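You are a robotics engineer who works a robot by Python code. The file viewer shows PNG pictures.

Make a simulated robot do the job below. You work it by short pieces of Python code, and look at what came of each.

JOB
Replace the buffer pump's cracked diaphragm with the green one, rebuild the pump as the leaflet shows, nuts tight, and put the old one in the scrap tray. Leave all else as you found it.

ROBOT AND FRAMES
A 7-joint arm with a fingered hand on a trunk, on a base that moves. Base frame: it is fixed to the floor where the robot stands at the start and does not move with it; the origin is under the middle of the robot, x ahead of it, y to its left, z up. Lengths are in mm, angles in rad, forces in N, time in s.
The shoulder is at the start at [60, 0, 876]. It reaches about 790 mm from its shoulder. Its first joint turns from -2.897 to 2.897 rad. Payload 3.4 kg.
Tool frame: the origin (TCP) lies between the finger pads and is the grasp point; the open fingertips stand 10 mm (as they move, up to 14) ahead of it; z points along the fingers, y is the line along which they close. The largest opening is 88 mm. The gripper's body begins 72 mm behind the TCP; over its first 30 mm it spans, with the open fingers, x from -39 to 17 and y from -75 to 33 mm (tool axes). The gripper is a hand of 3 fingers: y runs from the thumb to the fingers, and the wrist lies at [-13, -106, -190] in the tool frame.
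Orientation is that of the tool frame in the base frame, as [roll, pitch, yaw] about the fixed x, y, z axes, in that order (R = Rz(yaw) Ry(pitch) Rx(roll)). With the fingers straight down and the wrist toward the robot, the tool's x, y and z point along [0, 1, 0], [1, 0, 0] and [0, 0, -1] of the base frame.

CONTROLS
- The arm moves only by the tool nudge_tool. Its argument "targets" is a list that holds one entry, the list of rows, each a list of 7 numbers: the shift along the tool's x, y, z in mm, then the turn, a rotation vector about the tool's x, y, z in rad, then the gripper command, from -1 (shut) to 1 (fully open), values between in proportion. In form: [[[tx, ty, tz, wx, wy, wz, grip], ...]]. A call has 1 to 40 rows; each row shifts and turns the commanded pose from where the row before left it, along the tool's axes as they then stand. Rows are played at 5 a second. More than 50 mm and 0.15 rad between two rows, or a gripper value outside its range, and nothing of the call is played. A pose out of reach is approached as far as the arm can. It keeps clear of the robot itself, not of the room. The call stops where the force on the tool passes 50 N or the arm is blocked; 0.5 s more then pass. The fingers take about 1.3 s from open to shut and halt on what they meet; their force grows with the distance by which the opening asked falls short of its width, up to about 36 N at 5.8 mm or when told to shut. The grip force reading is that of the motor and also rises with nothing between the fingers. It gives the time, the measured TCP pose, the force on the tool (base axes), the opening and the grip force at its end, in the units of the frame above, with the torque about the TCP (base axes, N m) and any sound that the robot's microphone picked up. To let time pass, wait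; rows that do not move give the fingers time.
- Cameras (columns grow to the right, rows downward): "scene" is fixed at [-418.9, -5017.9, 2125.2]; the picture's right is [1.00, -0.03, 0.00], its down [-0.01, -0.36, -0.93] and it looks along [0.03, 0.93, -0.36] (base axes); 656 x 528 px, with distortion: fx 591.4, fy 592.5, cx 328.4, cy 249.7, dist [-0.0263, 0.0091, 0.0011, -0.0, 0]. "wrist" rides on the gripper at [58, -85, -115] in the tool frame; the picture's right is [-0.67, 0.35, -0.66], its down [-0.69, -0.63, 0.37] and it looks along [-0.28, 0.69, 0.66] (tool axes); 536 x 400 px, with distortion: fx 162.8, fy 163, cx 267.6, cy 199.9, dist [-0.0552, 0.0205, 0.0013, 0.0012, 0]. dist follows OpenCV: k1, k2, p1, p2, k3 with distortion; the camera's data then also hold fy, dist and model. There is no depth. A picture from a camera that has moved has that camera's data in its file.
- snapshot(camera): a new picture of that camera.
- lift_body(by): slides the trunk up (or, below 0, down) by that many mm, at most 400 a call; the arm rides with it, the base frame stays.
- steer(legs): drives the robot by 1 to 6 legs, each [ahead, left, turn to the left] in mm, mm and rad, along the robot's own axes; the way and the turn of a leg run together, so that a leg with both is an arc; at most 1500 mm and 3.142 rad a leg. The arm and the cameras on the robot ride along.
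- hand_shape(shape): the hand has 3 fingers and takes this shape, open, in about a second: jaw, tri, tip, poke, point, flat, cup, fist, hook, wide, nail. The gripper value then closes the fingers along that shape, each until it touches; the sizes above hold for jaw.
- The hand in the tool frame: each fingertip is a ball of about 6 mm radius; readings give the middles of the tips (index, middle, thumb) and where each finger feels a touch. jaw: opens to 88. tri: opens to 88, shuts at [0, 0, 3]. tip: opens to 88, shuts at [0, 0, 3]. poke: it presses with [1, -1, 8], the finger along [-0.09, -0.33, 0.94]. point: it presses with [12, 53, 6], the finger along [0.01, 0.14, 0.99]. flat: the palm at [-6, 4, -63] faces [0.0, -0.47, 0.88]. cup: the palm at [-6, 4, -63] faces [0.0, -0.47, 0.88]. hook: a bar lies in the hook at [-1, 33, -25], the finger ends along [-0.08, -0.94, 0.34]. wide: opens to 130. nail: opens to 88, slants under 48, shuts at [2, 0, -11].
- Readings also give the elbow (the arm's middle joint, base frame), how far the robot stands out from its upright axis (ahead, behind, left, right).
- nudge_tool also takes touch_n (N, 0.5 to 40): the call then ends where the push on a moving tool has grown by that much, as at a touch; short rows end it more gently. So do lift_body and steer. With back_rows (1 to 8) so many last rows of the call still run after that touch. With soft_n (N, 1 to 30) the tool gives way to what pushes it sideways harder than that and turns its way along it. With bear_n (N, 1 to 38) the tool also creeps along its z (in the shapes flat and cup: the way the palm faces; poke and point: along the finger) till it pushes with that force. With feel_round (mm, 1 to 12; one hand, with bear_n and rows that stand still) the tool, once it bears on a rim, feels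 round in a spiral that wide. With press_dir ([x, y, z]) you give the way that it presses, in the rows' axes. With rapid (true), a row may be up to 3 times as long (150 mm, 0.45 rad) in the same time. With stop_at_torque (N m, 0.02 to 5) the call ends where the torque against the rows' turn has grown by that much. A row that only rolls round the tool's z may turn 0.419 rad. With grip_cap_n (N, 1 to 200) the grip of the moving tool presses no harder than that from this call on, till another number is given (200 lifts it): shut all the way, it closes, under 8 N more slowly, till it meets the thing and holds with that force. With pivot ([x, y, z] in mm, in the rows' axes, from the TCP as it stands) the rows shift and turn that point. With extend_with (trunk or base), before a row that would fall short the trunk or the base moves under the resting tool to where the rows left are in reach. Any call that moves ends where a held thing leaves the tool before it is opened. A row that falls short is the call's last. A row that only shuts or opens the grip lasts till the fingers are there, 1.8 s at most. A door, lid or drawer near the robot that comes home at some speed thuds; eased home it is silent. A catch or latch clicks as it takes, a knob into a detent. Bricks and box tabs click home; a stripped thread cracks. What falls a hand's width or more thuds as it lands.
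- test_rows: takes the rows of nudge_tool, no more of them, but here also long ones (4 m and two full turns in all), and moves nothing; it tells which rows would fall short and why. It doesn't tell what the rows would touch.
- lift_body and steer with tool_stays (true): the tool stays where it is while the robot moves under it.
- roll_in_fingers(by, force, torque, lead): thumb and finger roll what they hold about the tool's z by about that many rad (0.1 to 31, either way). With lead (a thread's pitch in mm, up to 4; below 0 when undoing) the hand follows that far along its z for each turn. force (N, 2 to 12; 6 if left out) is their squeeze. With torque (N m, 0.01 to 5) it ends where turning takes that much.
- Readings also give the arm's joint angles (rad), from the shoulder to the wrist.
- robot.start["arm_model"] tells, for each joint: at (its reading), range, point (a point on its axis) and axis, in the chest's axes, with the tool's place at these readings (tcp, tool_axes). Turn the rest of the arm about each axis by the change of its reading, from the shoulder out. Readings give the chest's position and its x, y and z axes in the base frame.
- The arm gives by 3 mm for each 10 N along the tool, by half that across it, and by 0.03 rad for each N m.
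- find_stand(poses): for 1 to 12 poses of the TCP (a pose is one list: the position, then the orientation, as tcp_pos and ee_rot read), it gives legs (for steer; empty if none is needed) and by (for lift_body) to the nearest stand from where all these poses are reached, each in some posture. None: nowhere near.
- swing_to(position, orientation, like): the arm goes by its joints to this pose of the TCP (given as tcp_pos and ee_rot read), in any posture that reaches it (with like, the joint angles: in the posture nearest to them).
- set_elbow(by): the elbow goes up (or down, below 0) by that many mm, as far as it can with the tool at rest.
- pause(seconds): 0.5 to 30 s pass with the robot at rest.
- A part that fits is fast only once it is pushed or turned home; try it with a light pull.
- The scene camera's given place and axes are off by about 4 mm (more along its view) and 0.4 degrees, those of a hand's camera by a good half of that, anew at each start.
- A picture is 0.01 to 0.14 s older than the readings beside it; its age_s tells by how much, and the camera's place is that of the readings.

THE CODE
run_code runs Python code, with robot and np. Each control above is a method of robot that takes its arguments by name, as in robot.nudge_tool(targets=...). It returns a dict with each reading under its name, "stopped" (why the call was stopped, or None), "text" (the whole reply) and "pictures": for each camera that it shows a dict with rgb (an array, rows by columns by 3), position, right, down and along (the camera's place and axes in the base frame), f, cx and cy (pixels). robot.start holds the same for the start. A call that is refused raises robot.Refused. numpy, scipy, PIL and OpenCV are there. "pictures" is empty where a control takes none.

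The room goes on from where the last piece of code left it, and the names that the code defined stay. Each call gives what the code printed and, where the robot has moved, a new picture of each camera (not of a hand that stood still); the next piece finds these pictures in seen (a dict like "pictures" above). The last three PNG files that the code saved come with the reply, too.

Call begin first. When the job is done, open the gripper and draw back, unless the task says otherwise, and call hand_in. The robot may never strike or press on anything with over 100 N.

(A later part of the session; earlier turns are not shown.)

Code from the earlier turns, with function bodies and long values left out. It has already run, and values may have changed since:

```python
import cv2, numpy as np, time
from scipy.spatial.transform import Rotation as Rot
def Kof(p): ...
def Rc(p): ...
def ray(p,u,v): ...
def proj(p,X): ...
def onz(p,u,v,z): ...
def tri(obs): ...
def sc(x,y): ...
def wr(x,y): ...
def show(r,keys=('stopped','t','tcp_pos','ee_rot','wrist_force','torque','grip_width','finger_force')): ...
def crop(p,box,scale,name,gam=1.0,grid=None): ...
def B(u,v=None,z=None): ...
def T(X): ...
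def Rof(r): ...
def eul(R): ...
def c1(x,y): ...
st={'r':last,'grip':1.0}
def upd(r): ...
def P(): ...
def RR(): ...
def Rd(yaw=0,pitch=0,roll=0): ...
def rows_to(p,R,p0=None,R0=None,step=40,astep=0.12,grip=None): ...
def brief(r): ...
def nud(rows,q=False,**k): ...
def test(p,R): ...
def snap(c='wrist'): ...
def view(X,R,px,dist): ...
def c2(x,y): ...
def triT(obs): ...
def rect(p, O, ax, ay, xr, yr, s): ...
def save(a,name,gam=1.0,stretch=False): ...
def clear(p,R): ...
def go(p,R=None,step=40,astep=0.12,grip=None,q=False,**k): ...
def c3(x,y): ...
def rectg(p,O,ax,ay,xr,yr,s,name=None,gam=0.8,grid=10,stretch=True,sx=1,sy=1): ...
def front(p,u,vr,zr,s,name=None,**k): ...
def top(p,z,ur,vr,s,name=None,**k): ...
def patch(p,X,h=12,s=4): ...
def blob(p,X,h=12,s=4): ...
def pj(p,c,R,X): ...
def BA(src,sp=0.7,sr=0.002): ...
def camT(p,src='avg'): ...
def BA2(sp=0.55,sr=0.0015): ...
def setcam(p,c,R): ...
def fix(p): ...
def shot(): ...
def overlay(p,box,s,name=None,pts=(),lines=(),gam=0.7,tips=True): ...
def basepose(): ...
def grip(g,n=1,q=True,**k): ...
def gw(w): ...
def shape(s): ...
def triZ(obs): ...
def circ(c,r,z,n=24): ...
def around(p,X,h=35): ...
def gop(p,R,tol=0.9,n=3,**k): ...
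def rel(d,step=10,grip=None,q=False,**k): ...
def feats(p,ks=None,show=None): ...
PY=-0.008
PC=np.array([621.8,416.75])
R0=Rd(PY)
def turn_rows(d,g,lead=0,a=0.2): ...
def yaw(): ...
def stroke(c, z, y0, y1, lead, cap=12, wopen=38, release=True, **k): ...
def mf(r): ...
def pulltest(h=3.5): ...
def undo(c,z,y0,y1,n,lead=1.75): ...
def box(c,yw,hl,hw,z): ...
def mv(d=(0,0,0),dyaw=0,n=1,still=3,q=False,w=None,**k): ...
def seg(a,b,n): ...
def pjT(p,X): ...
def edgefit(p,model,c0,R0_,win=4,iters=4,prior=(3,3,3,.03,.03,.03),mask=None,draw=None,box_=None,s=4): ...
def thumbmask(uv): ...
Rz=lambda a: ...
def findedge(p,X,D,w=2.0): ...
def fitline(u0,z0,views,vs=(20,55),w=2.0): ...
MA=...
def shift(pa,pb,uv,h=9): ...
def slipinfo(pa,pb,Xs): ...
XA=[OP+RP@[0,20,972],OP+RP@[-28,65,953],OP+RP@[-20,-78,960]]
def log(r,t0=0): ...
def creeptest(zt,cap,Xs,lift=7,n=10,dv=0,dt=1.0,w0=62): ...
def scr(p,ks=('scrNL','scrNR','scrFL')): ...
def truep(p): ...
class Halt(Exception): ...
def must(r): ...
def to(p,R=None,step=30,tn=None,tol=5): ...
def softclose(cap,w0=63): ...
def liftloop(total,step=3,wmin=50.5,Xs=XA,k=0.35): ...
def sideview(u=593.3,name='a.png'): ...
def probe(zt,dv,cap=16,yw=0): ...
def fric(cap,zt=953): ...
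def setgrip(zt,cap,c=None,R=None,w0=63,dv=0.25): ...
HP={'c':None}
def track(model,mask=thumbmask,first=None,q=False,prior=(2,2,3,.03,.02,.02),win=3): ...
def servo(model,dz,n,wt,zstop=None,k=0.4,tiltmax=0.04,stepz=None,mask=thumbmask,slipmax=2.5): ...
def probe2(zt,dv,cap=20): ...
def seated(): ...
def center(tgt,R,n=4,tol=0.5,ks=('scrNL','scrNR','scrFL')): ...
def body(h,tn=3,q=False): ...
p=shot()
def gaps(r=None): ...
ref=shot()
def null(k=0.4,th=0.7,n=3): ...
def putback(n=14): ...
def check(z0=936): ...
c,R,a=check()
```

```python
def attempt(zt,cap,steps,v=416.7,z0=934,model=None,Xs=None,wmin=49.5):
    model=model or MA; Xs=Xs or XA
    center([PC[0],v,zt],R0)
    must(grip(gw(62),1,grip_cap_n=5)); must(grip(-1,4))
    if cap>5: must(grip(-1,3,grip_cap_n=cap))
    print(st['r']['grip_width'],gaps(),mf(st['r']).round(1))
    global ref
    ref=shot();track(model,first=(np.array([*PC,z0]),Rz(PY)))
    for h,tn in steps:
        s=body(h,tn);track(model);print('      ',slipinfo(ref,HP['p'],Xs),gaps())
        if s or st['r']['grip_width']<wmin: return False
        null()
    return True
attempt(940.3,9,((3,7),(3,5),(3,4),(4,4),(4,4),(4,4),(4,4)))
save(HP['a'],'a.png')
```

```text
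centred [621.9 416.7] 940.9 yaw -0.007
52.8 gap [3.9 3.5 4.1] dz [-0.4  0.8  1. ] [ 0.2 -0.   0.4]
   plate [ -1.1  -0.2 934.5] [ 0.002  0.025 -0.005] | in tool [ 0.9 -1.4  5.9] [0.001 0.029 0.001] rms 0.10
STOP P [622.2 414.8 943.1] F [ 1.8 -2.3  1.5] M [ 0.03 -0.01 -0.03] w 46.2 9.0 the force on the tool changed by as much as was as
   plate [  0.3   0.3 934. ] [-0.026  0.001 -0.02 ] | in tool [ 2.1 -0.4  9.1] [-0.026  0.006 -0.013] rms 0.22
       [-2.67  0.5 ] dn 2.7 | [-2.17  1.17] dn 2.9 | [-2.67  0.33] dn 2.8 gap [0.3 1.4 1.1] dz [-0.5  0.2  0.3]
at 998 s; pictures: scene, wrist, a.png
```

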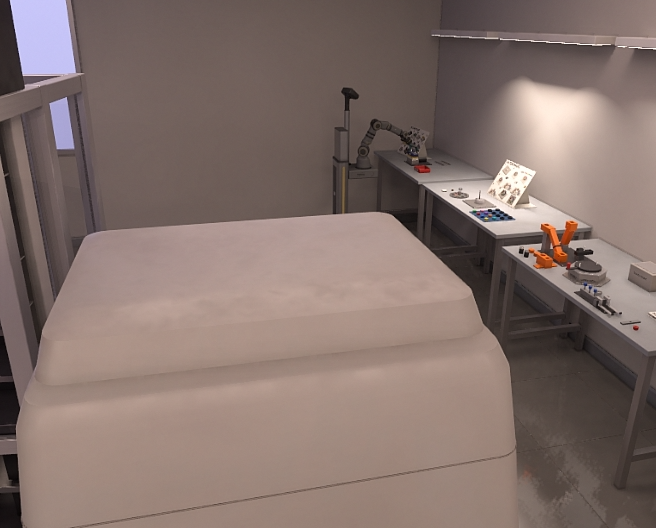

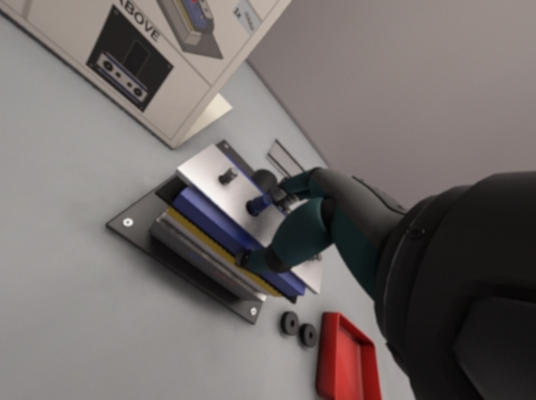

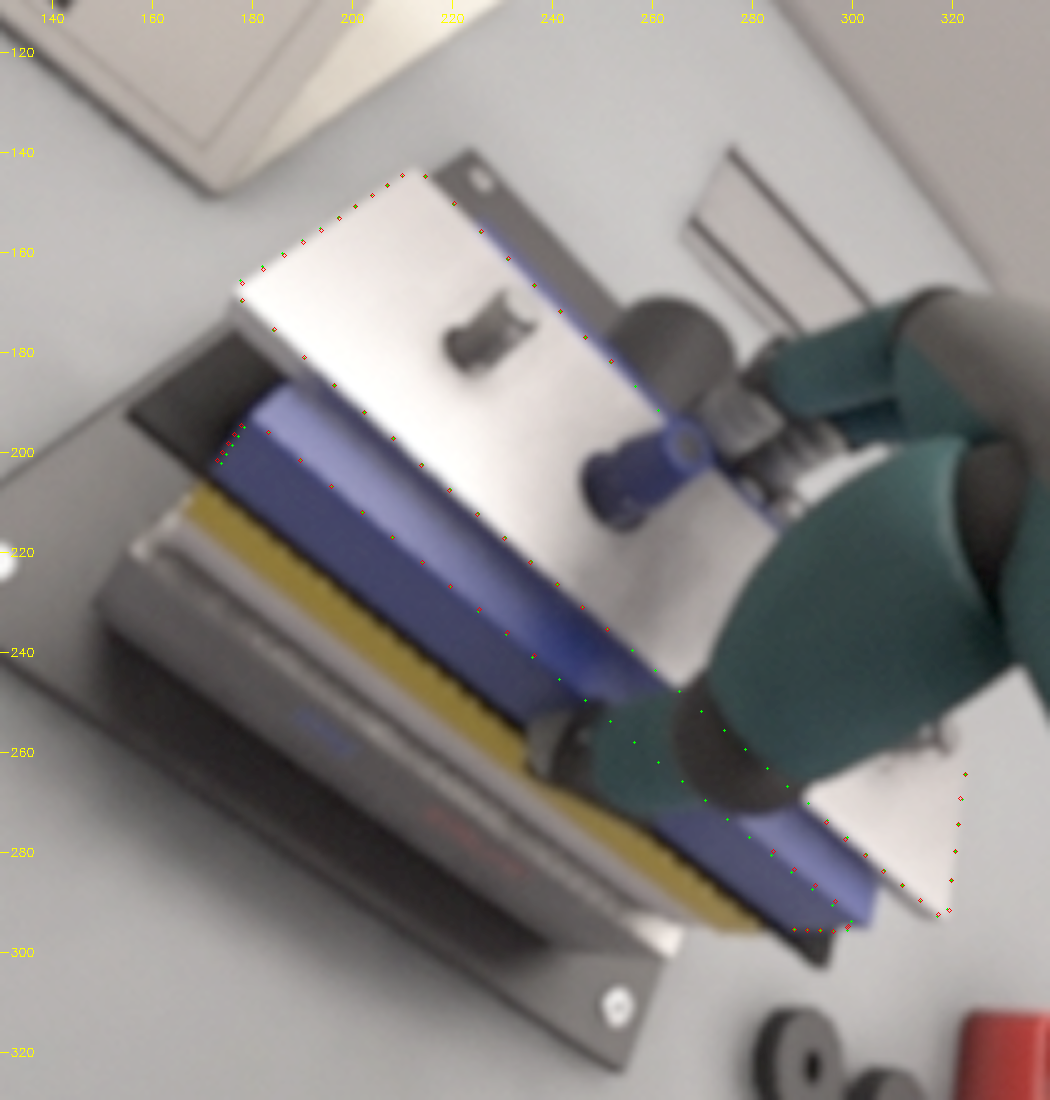

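```python
null(n=2)
r=mv([0,0,13],n=6,still=3);track(MA,win=5,prior=(2,2,5,.04,.02,.02))
null(n=2)
r=mv([1.0,1.5,0],n=2,still=3);track(MA)
for i in range(10):
    r=mv([0,0,-1.5],n=1,still=3,touch_n=6);c,R=track(MA)
    if mf(r)[2]>-0.7 or r['stopped']: break
```

```text
P [622.5 414.2 943.1] yaw -0.007 z [0.005 0.001] F [ 0.3 -0.6  1.2] M [-0.03  0.01 -0.01] w 46.2 8.9 {} 
P [622.7 414.7 954.9] yaw -0.007 z [0.005 0.001] F [ 0.  -1.1 -3.2] M [ 0.01 -0.01 -0.02] w 45.9 9.5 {} 
   plate [  0.8   0.6 939.3] [-0.047 -0.015 -0.027] | in tool [ 2.6 -0.4 15.8] [-0.048 -0.01  -0.021] rms 0.25
P [622.5 414.3 954.9] yaw -0.007 z [0.005 0.001] F [ 0.1 -0.3 -2.8] M [-0.04  0.02  0.03] w 46.1 9.0 {} 
P [623.9 414.3 955.5] yaw -0.007 z [ 0.005 -0.001] F [-1.4 -2.5 -2.6] M [ 0.02  0.04 -0.08] w 46.0 9.1 {} 
   plate [  2.    0.5 937.9] [-0.067 -0.025 -0.036] | in tool [ 2.4 -0.5 16.7] [-0.067 -0.021 -0.029] rms 0.31
P [624.3 414.6 954.2] yaw -0.007 z [0.005 0.001] F [-0.7 -2.4 -2.4] M [-0.    0.03 -0.03] w 46.0 8.7 {} 
   plate [  1.7   0.1 936.4] [-0.08  -0.022 -0.041] | in tool [ 1.6 -0.4 17.8] [-0.081 -0.019 -0.034] rms 0.41
P [625.5 414.7 953.6] yaw -0.007 z [0.005 0.001] F [-0.4 -2.2 -2.2] M [-0.03 -0.   -0.03] w 46.0 9.0 {} 
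   plate [  2.1  -0.3 935.9] [-0.093 -0.023 -0.04 ] | in tool [ 1.6 -0.4 17.8] [-0.094 -0.019 -0.033] rms 0.42
STOP P [625.1 414.6 952.3] yaw -0.007 z [0.007 0.001] F [-0.4 -2.  -1. ] M [-0.03 -0.05 -0.06] w 46.1 9.1 {} stopped in row 4: the force on the tool changed by as much as was aske
   plate [  2.2   0.8 933. ] [-0.057 -0.02  -0.041] | in tool [ 2.6 -0.6 18.9] [-0.059 -0.015 -0.034] rms 0.43
at 1006 s; pictures: scene, wrist
```

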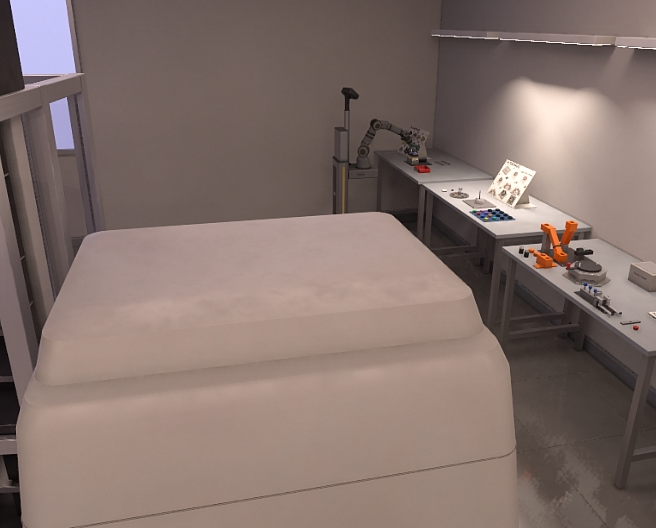

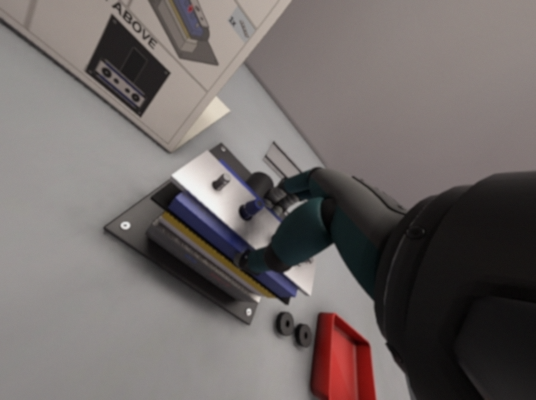

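```python
must(grip(gw(68),3))
center([PC[0],417.5,942],R0)
must(grip(gw(62),1,grip_cap_n=5)); must(grip(-1,4));must(grip(-1,3,grip_cap_n=11));print(gaps())
track(MA,first=(np.array([*PC,934]),Rz(PY)))
r=mv([0,0,18],n=1,still=3);print(gaps());track(MA,win=5,prior=(2,2,5,.04,.02,.02));save(HP['a'],'a.png')
```

```text
centred [621. 418.] 941.8 yaw -0.008
gap [3.1 3.1 3.8] dz [ 0.4  0.4 -0.5]
   plate [  1.9   1.1 932.8] [-0.051 -0.017 -0.042] | in tool [-0.2  2.3  9.1] [-0.052 -0.023 -0.036] rms 0.36
P [621.2 418.3 960.6] yaw -0.008 z [-0.006  0.003] F [-0.1  1.6 -3. ] M [0.07 0.04 0.02] w 46.2 11.8 {} 
gap [1.  0.6 0.6] dz [-0.5  2.  -0.1]
   plate [  0.2  -0.5 947.3] [-0.009  0.022 -0.015] | in tool [-2.3  0.9 12.6] [-0.012  0.016 -0.009] rms 0.13
at 1018 s; pictures: scene, wrist, a.png
```

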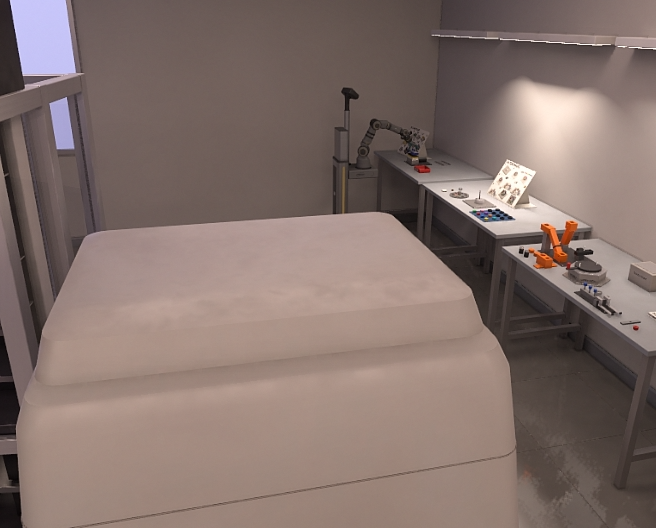

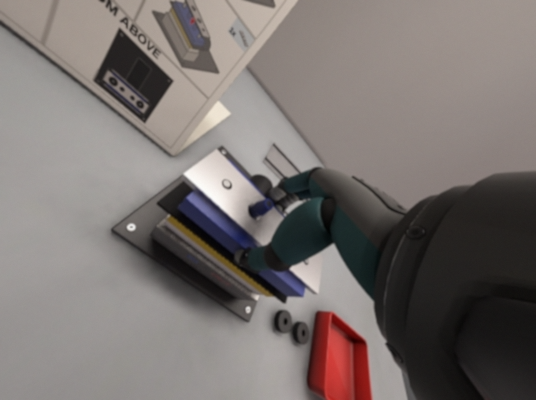

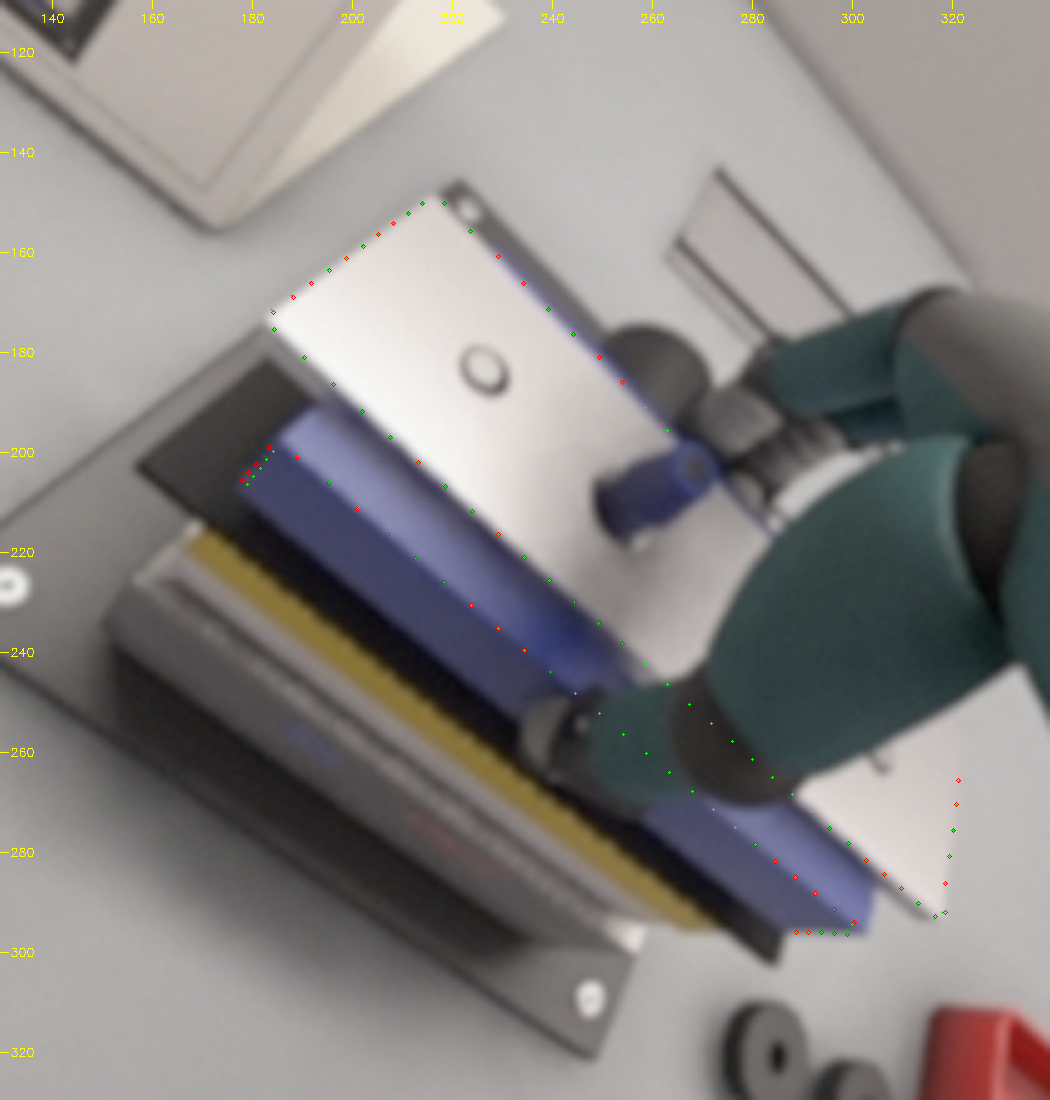

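```python
for i in range(8):
    s=body(-2.5,4);c,R=track(MA)
    if mf(st['r'])[2]>-1.0 or s: break
```

```text
P [621.1 418.8 959.3] F [ 0.2  1.8 -2.3] M [ 0.02 -0.   -0.01] w 46.6 11.0 
   plate [ -0.2   0.6 945.4] [ 0.035  0.03  -0.018] | in tool [-1.4  0.6 13.1] [ 0.033  0.026 -0.011] rms 0.13
P [621.1 418.2 956.5] F [-0.1  2.3 -2. ] M [ 0.03 -0.03  0.  ] w 46.2 11.3 
   plate [ -0.1   0.4 943.3] [ 0.058  0.027 -0.016] | in tool [-0.8  0.1 13.1] [ 0.055  0.022 -0.009] rms 0.13
P [620.9 418.4 954.8] F [-0.1  0.9 -2.3] M [-0.04  0.03 -0.01] w 46.2 11.0 
   plate [ -0.9  -0.3 940.1] [ 0.     0.022 -0.013] | in tool [-1.9  0.3 14.1] [-0.001  0.017 -0.004] rms 0.16
P [620.7 418.6 951.2] F [-0.2  2.2 -2.5] M [0.   0.01 0.  ] w 46.2 11.4 
   plate [  0.    0.3 935.3] [-0.005  0.016 -0.021] | in tool [-1.9  0.7 15.1] [-0.007  0.011 -0.014] rms 0.21
P [621.1 417.9 949.6] F [ 0.4  1.1 -0.4] M [-0.   -0.07 -0.03] w 46.2 10.6 
   plate [  0.3  -0.1 934.3] [-0.019  0.011 -0.017] | in tool [-2.1  0.7 15.2] [-0.02   0.008 -0.012] rms 0.18
at 1024 s; pictures: scene, wrist
```

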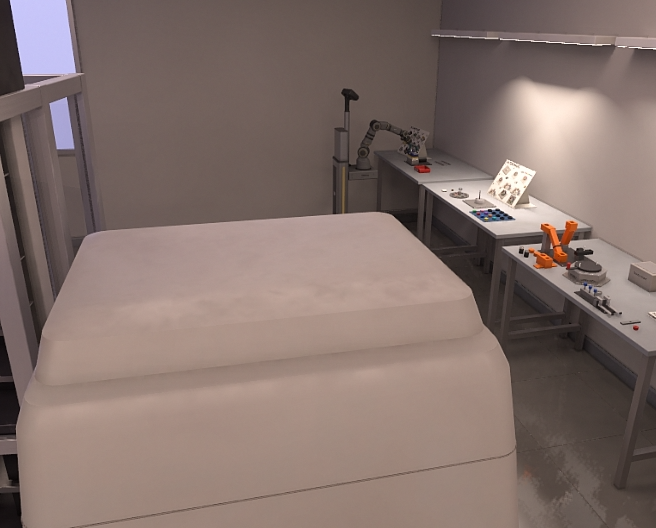

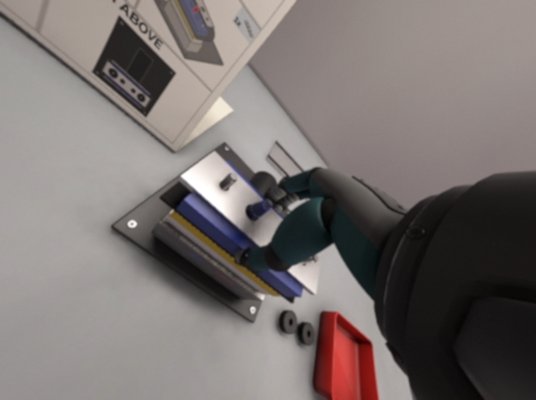

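```python
def quicklift(h,zt=942,v=417,cap=11,z0=934,model=None):
    model=model or MA
    center([PC[0],v,zt],R0)
    must(grip(gw(62),1,grip_cap_n=5)); must(grip(-1,4));must(grip(-1,3,grip_cap_n=cap));print(gaps())
    track(model,first=(np.array([*PC,z0]),Rz(PY)))
    r=mv([0,0,h],n=1,still=3);print(gaps());track(model,win=5,prior=(2,2,5,.04,.02,.02))
def lean(ft,n=4):
    for i in range(n):
        e=(mf(st['r'])-ft)*[1,1,0]
        if np.abs(e).max()<0.6: break
        mv(np.clip(e*0.45,-1.2,1.2),still=2)
must(grip(gw(68),3))
quicklift(19)
lean(np.array([1.0,-1.5,0]));track(MA)
for i in range(8):
    s=body(-2.5,4);c,R=track(MA)
    if mf(st['r'])[2]>-1.0 or s: break
```

```text
centred [621.6 417.1] 942.0 yaw -0.009
gap [0.2 0.4 0.9] dz [0.5 2.1 0.3]
   plate [ -1.   -1.7 935.8] [-0.002  0.022 -0.023] | in tool [-2.5 -1.5  8. ] [-0.     0.028 -0.019] rms 0.12
P [621.3 417.7 960.1] yaw -0.005 z [ 0.001 -0.003] F [ 1.8  2.1 -3.4] M [0.03 0.04 0.04] w 45.6 11.2 {} 
gap [0.5 0.9 0.3] dz [ 0.4  3.2 -0.1]
   plate [ -1.3  -0.8 949.9] [-0.029  0.008 -0.016] | in tool [-1.8 -1.1 10.1] [-0.026  0.008 -0.011] rms 0.11
P [621.4 417.6 960.6] yaw -0.007 z [0.003 0.002] F [ 1.9  1.6 -3.7] M [0.01 0.03 0.01] w 45.6 10.8 {} 
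P [622.9 418.1 961. ] yaw -0.009 z [0.003 0.002] F [ 1.2  1.  -2.9] M [-0.02  0.   -0.01] w 45.7 11.0 {} 
P [623.1 418.4 960.7] yaw -0.009 z [ 0.003 -0.   ] F [ 0.4 -0.5 -2.6] M [ 0.03 -0.01 -0.03] w 45.5 10.6 {} 
P [623.1 418.6 960.7] yaw -0.009 z [0.003 0.002] F [ 0.6 -0.3 -2.9] M [ 0.02 -0.01 -0.04] w 45.5 11.2 {} 
   plate [ -0.9  -0.1 948.6] [ 0.006  0.011 -0.014] | in tool [-2.5 -1.8 11.3] [ 0.005  0.014 -0.006] rms 0.16
P [622.2 419.  958.9] F [ 0.6 -0.  -2.6] M [ 0.02 -0.    0.03] w 45.5 10.6 
   plate [ -1.3  -0.3 947.3] [ 0.013  0.011 -0.014] | in tool [-2.4 -1.8 11.3] [ 0.012  0.015 -0.007] rms 0.18
P [623.2 420.2 956.4] F [ 0.3  0.3 -2.4] M [0.   0.01 0.01] w 45.5 11.5 
   plate [ -1.1   1.2 944.4] [ 0.019  0.013 -0.014] | in tool [-2.4 -2.  11.4] [ 0.017  0.017 -0.007] rms 0.16
P [622.9 419.  954.9] F [ 0.8  0.  -2.4] M [0. 0. 0.] w 45.5 11.1 
   plate [ -1.3  -0.1 943.5] [ 0.029  0.021 -0.006] | in tool [-2.5 -2.4 11.1] [ 0.028  0.025 -0.   ] rms 0.11
P [622.4 419.7 952.1] F [ 0.8  0.2 -2.6] M [0.01 0.03 0.06] w 45.5 10.9 
   plate [ -1.9   0.3 940.7] [ 0.029  0.027 -0.007] | in tool [-2.7 -2.7 11.1] [ 0.03   0.031 -0.001] rms 0.13
P [623.1 420.  950.7] F [ 1.1 -0.  -2.7] M [ 0.    0.01 -0.03] w 45.5 11.0 
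   plate [ -1.9   0.  938.5] [ 0.035  0.016 -0.008] | in tool [-2.9 -2.6 11.8] [ 0.035  0.019 -0.001] rms 0.16
P [622.8 419.9 946.8] F [ 1.3  0.1 -1.4] M [0.01 0.04 0.02] w 45.1 11.1 
   plate [ -1.9  -0.4 935.2] [ 0.003  0.025 -0.009] | in tool [-3.  -2.6 11.8] [ 0.004  0.028 -0.002] rms 0.20
P [623.  417.8 948.1] F [2.2 1.  2.4] M [-0.04  0.07 -0.02] w 45.2 10.8 
   plate [ -1.4  -0.8 935.5] [ 0.003  0.029 -0.01 ] | in tool [-3.1 -2.5 11.4] [ 0.003  0.033 -0.002] rms 0.20
at 1045 s; pictures: scene, wrist
```

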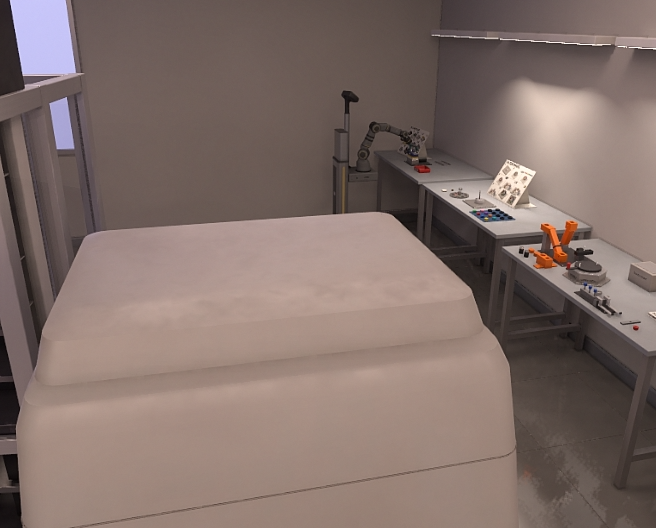

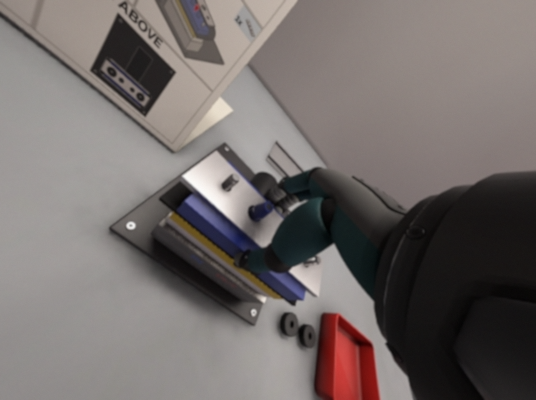

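```python
must(grip(gw(68),3))
quicklift(19,zt=941.5,v=416.8)
null(th=0.6,n=4);track(MA)
def rise(model,zstop,ztool_max,step=5,tiltmax=0.055):
    while True:
        c,R=HP['w'];tl=Rot.from_matrix(R).as_rotvec()[0]
        if c[2]>zstop: return 'done'
        if HP['c'][2]>ztool_max: return 'slipped'
        if abs(tl)>tiltmax: return 'tilt'
        s=body(step,3);track(model)
        if s: return 'stop'
        null(th=0.7,n=2)
print(rise(MA,968,15));save(HP['a'],'a.png')
```

```text
centred [621.5 416.8] 942.0 yaw -0.006
gap [3.6 3.6 4.8] dz [-0.3 -0.6  0.2]
   plate [ -1.9  -1.3 935.6] [ 0.002  0.03  -0.008] | in tool [ 0.  -1.6  6.1] [ 0.002  0.026 -0.002] rms 0.24
P [621.1 415.1 960. ] yaw -0.006 z [-0.007  0.   ] F [ 2.   2.  -2.9] M [-0.03 -0.01  0.05] w 46.4 10.6 {} 
gap [0.2 1.2 0. ] dz [-0.4  2.9  0.1]
   plate [ -1.9   0.  945. ] [ 0.036  0.027 -0.007] | in tool [ 0.4 -0.9 14.6] [ 0.036  0.022 -0.001] rms 0.19
P [621.9 416.4 958.6] yaw -0.008 z [-0.005  0.   ] F [ 0.4  0.9 -2.3] M [-0.03  0.02  0.02] w 45.9 10.4 {} 
P [621.9 416.5 958.6] yaw -0.008 z [-0.005  0.   ] F [ 0.2  0.6 -2.9] M [ 0.    0.02 -0.02] w 45.9 10.3 {} 
P [621.9 416.9 958.3] yaw -0.008 z [-0.005  0.   ] F [ 0.1  0.2 -2.9] M [ 0.    0.02 -0.03] w 45.9 11.3 {} 
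   plate [ -2.3   0.8 944.1] [ 0.07   0.022 -0.007] | in tool [ 0.4 -1.7 14.7] [0.07  0.018 0.001] rms 0.19
tilt
at 1056 s; pictures: scene, wrist, a.png
```

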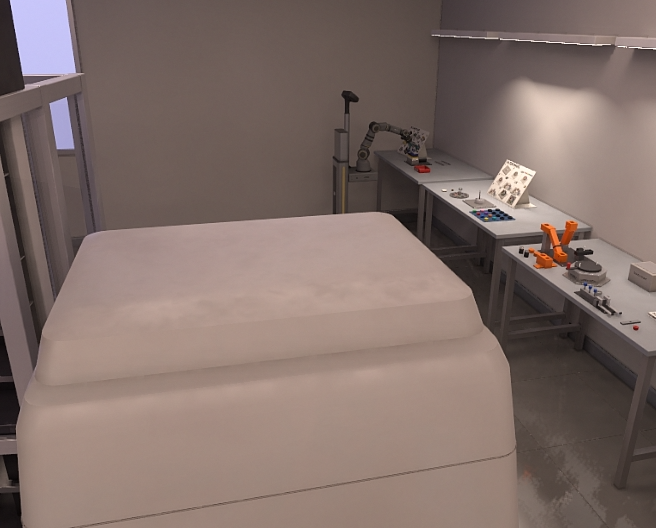

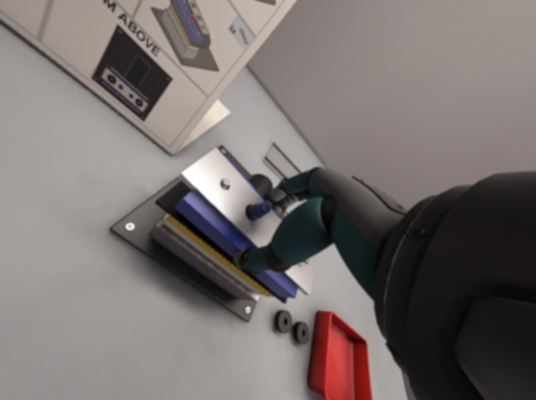

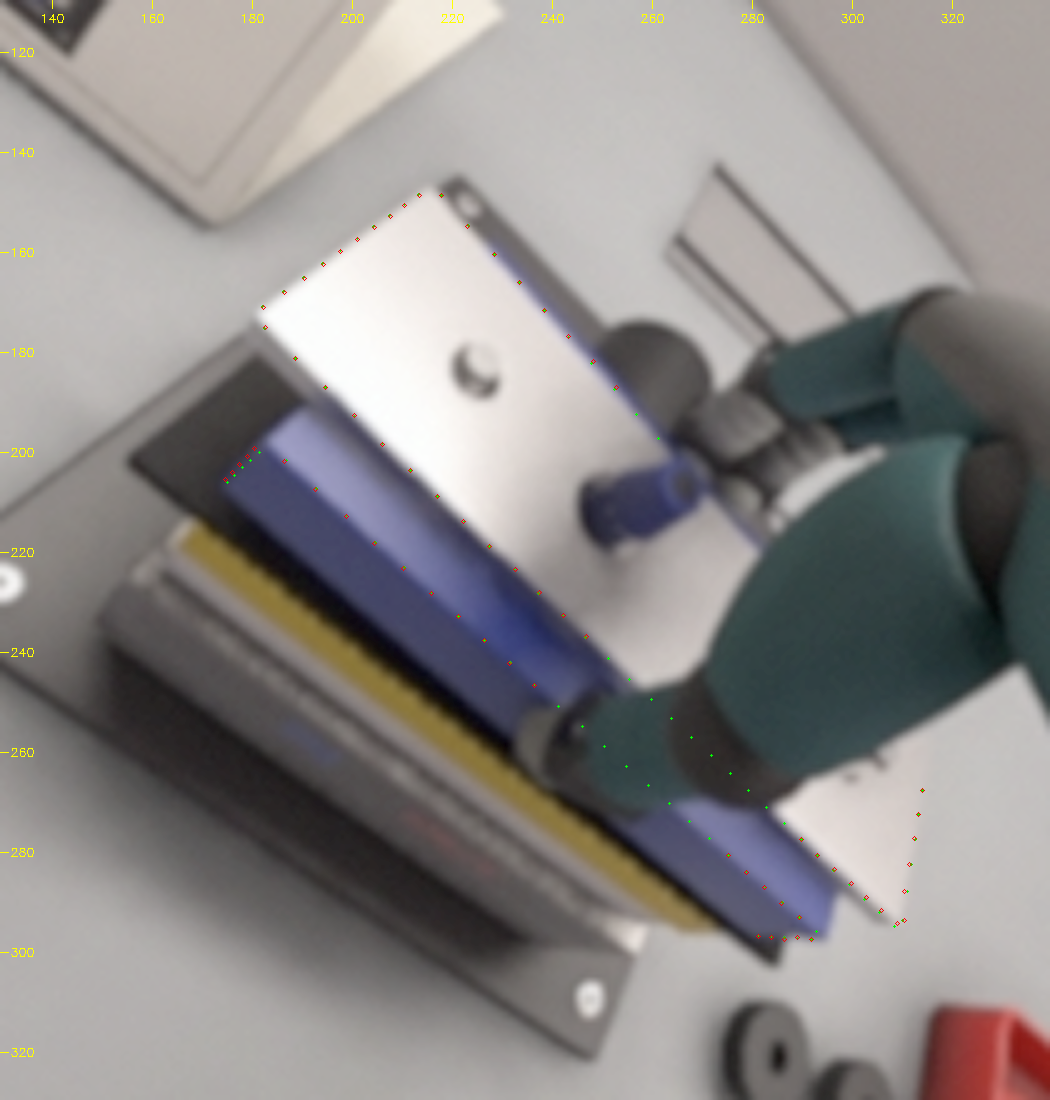

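```python
def lower(model,n=12):
    for i in range(n):
        s=body(-3,4,q=True)
        if mf(st['r'])[2]>-1.0 or s: break
    c,R=track(model);must(grip(gw(68),3))
lower(MA)
c,R,a=check();save(a,'a.png');print(st['r']['trunk travel left (down, up)'])
```

```text
plate [ -1.7  -0.7 934.9] [-0.008  0.024 -0.016] | in tool [-2.1 -1.4 14.7] [-0.008  0.023 -0.01 ] rms 0.13
head [-1.5 -0.4  1.3] [-0.01   0.018 -0.016] 0.13
[-436.0, 154.0]
at 1062 s; pictures: scene, wrist, a.png
```

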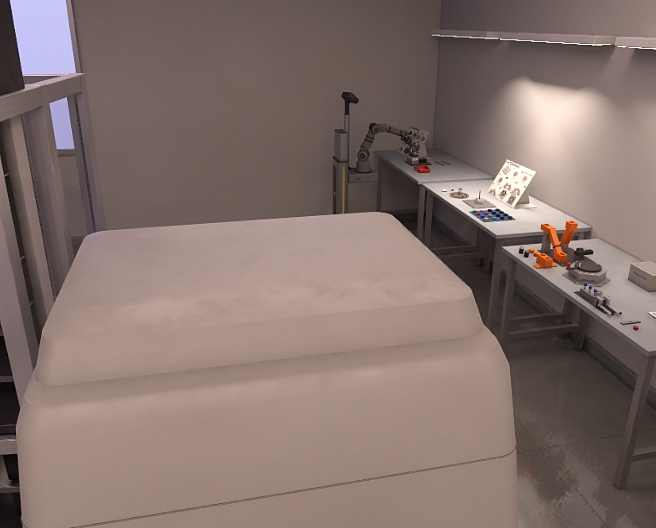

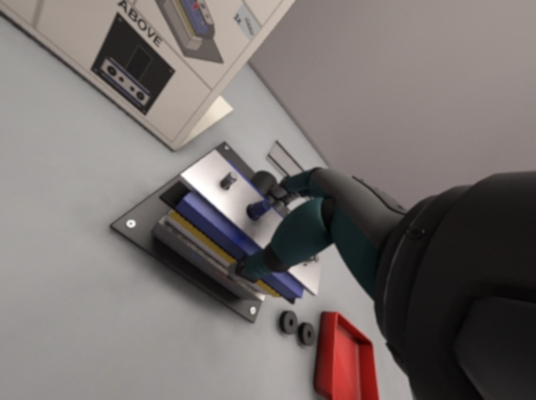

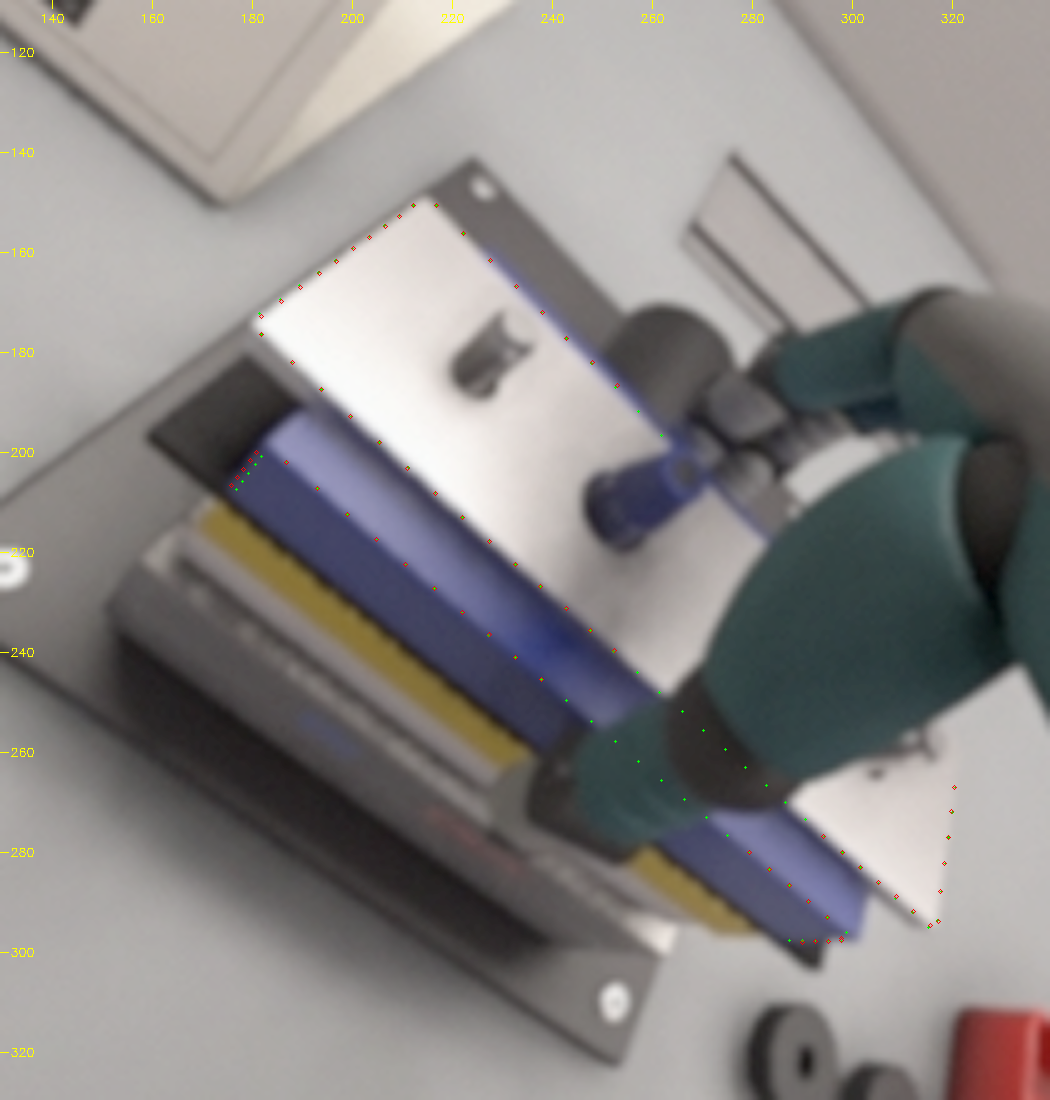

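```python
def quicklift2(h,zt=941.5,v=416.8,cap=11,z0=934,model=None):
    model=model or MA
    center([PC[0],v,zt],R0)
    must(grip(-1,4,grip_cap_n=24));must(grip(-1,3,grip_cap_n=cap));print(st['r']['grip_width'],gaps(),mf(st['r']).round(1))
    track(model,first=(np.array([*PC,z0]),Rz(PY)))
    r=mv([0,0,h],n=1,still=2);print(gaps());track(model,win=5,prior=(2,2,5,.04,.02,.02))
for att in range(3):
    quicklift2(19);null(th=0.7,n=3);c,R=track(MA)
    if HP['c'][2]<12.5 and abs(Rot.from_matrix(R).as_rotvec()[0])<0.04: print('good');break
    lower(MA);c,R,a=check()
    if c[2]>937.5: print('perched');break
save(HP['a'],'a.png')
```

```text
centred [622.2 417. ] 940.7 yaw -0.008
49.2 gap [2.8 4.1 2.9] dz [-0.2  0.4 -0.1] [ 0.4  0.2 -0. ]
   plate [ -1.4  -0.6 934.6] [-0.01   0.017 -0.015] | in tool [-1.  -1.9  5.9] [-0.008  0.015 -0.009] rms 0.12
P [621.9 418.8 959.2] yaw -0.006 z [-0.001 -0.002] F [ 0.9  0.4 -2.7] M [ 0.01 -0.    0.02] w 46.0 11.1 {} 
gap [0.8 2.  0.2] dz [-0.4  2.2  0.2]
   plate [ -0.9  -0.3 947.6] [ 0.01   0.016 -0.01 ] | in tool [-2.9 -1.3 12. ] [ 0.012  0.014 -0.005] rms 0.10
P [621.8 418.7 959.6] yaw -0.006 z [-0.001 -0.002] F [ 0.7  0.9 -2.2] M [-0.02  0.    0.02] w 46.0 11.2 {} 
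P [621.6 417.9 961.3] yaw -0.006 z [-0.001 -0.002] F [ 1.1  0.5 -3.1] M [-0.01 -0.01  0.03] w 46.0 11.0 {} 
P [621.8 418.2 960.6] yaw -0.006 z [-0.001 -0.002] F [-0.5  1.7 -2.3] M [ 0.04 -0.03  0.03] w 45.6 10.9 {} 
   plate [ -1.   -0.9 947.9] [-0.002  0.013 -0.014] | in tool [-2.5 -1.4 12.5] [-0.001  0.012 -0.009] rms 0.09
   plate [ -2.2  -0.6 938.6] [-0.051  0.028 -0.015] | in tool [-2.4 -1.6 14.1] [-0.049  0.028 -0.009] rms 0.11
head [-1.6 -0.2  4.1] [-0.053  0.02  -0.013] 0.11
perched
at 1079 s; pictures: scene, wrist, a.png
```

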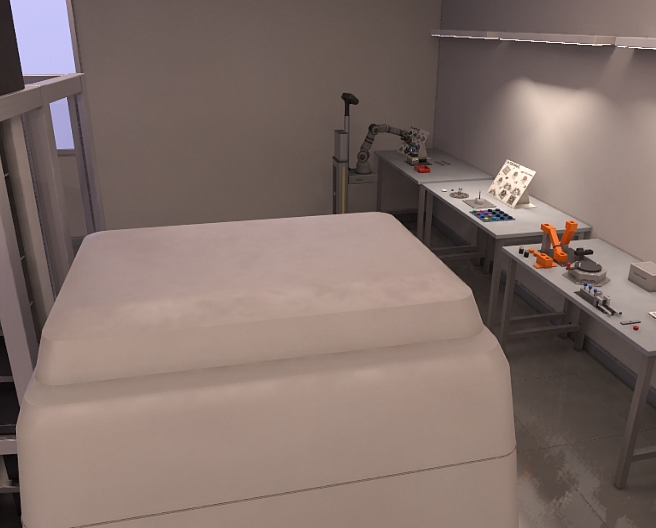

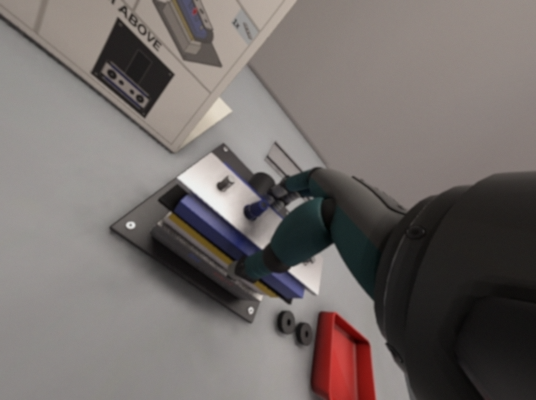

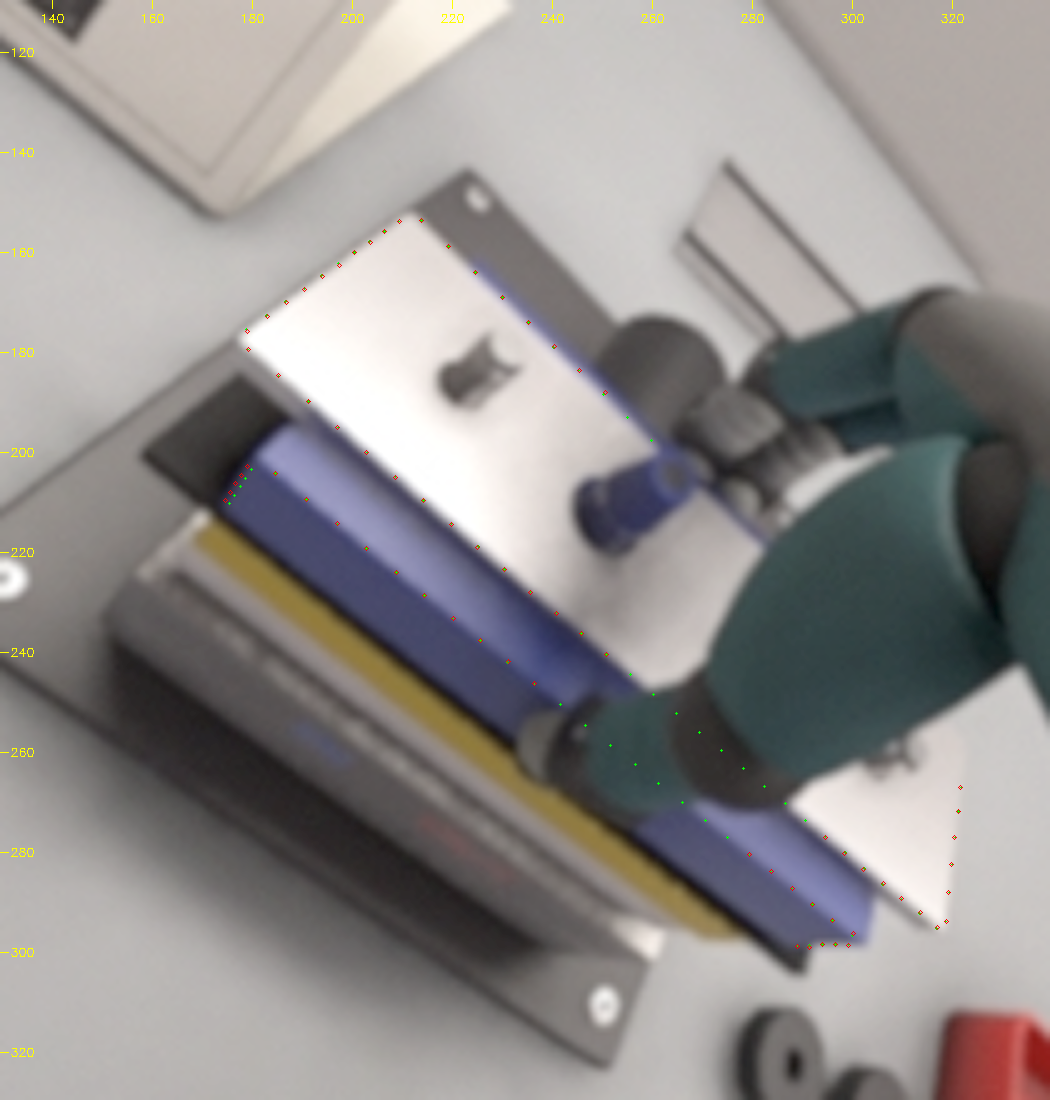

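```python
import inspect
r=robot.pause(seconds=0.5); upd(r)
print(r['text'])
print(P(), yaw())
p=shot(); save(p['rgb'],'w.png') if False else None
```

```text
t: 1079.0
tcp_pos: [521.2, 536.7, 953.0]
ee_rot: [-3.141, 0.002, 1.773]
wrist_force: [0.1, -0.2, 0.4]
mean force: [0.08, 0.34, -0.07]
torque: [-0.01, 0.01, 0.01]
grip_width: 69.3
finger_force: 0.0
shape: tri
fingertips: [[7.0, 38.6, 2.9], [-6.4, 40.0, 4.2], [0.6, -40.8, 2.9]]
joint angles: [0.469, 0.243, 0.583, 1.667, -0.293, 0.642, 0.246]
elbow: [130.5, 401.2, 1198.4]
trunk travel left (down, up): [-428.0, 162.0]
robot x, y, heading: [-20.4, 394.1, 0.217]
stands out: [620.0, 260.0, 276.0, 274.0]
chest position: [-21.7, 395.5, 954.9]
chest axes: [[0.9769, 0.2135, 0.0002], [-0.2135, 0.9769, -0.0005], [-0.0003, 0.0005, 1.0]]
stops so far: 1, the hardest at 72 N
[621.63 416.26 953.  ] -0.00779751210142493
at 1079 s; pictures: scene, wrist
```

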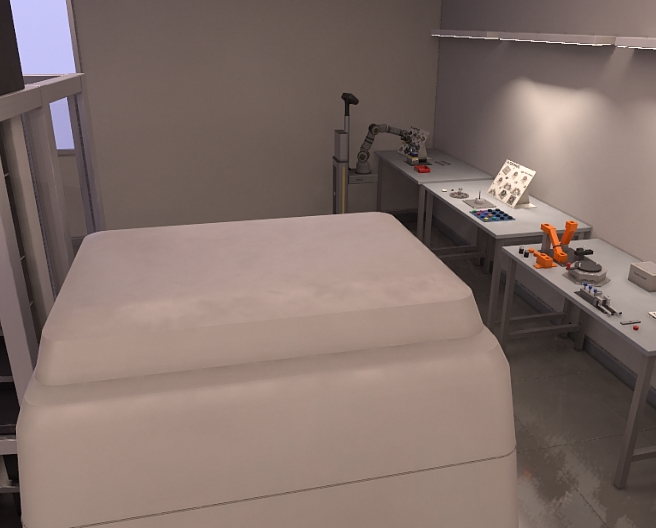

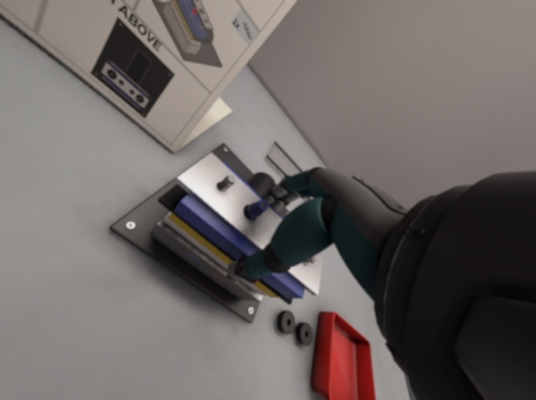

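```python
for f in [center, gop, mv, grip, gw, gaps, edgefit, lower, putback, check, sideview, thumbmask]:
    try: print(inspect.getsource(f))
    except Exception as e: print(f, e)
c,R=track(MA,first=(np.array([*PC,937.5]),Rot.from_rotvec([-0.05,0,0]).as_matrix()@Rz(PY)))
print(type(HP['a']))
save(HP['a'],'a.png') if not hasattr(HP['a'],'save') else HP['a'].save('a.png')
```

```text
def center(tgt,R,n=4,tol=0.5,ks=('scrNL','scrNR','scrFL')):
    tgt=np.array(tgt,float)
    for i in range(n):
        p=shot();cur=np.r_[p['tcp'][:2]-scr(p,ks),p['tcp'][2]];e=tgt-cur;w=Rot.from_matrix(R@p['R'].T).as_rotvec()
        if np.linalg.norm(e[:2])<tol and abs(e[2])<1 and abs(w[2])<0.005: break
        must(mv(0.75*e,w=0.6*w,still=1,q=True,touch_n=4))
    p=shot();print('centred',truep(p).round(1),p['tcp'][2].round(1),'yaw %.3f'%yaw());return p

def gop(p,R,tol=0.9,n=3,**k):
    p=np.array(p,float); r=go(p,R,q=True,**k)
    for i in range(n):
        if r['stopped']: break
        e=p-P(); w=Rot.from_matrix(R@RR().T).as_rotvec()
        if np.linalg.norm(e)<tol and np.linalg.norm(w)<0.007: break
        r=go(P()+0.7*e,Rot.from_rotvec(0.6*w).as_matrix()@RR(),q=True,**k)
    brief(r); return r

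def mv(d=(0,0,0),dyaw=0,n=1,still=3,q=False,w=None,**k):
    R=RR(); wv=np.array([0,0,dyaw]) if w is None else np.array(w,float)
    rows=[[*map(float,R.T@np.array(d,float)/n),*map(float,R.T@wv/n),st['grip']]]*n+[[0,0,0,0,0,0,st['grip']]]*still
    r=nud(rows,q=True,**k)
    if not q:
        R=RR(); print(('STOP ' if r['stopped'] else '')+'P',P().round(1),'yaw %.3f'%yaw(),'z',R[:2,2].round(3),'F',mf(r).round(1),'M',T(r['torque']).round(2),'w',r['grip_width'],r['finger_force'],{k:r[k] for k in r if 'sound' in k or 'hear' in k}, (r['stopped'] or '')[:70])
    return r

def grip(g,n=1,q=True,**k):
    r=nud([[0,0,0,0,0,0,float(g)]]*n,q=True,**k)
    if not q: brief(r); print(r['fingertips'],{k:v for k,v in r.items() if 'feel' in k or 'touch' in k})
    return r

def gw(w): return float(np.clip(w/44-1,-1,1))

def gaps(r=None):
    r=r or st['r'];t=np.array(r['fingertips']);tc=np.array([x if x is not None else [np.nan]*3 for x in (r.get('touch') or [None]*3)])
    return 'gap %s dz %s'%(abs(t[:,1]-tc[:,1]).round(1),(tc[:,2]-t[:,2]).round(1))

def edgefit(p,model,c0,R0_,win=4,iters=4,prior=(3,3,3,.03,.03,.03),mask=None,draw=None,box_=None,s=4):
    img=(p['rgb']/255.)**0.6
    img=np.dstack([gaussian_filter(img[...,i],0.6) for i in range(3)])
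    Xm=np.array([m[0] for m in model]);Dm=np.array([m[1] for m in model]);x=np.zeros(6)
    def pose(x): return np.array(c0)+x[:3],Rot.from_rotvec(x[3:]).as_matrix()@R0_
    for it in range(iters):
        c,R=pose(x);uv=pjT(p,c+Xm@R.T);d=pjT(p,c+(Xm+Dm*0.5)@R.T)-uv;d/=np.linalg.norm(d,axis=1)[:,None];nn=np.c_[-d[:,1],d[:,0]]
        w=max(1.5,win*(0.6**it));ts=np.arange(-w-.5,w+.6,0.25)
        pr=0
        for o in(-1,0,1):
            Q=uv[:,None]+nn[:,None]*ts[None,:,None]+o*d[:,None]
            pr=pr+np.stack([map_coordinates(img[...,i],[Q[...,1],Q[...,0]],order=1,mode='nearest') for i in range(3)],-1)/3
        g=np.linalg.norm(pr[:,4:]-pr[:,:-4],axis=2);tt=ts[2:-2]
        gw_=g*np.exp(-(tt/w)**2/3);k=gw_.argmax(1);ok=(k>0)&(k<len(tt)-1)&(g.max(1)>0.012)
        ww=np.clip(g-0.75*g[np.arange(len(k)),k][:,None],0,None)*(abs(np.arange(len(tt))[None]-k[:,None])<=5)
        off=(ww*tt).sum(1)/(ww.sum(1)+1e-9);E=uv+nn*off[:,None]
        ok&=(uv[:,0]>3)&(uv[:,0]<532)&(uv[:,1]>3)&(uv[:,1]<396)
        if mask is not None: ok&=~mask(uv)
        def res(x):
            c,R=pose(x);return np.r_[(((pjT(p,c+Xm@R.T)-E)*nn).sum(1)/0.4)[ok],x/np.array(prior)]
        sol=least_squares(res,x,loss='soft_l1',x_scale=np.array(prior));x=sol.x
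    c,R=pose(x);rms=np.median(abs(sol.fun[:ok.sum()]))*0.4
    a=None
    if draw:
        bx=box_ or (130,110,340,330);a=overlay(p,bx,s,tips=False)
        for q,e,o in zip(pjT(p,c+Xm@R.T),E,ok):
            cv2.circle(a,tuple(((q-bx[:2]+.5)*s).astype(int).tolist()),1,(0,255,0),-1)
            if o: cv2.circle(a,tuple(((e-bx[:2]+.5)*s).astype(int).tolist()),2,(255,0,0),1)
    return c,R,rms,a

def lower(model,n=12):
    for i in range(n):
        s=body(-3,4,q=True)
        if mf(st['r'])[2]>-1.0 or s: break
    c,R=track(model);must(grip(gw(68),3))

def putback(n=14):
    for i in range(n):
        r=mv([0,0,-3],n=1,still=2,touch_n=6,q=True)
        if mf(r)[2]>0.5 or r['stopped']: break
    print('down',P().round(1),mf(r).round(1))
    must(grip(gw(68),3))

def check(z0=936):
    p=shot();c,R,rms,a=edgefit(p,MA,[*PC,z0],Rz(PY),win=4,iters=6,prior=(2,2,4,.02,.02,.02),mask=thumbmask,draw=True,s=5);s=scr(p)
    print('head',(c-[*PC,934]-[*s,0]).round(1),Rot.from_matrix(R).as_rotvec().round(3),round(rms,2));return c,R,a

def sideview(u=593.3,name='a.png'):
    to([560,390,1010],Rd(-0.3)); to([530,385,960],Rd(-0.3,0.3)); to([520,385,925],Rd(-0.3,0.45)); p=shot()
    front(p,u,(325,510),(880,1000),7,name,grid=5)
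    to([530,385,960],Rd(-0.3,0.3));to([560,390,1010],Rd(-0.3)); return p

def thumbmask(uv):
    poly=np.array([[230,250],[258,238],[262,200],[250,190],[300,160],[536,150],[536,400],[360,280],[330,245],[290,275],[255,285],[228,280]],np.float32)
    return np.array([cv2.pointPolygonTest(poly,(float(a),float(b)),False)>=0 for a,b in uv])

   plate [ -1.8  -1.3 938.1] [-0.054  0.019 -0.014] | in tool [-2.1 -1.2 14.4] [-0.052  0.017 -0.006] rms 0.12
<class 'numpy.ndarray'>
at 1079 s; pictures: a.png
```

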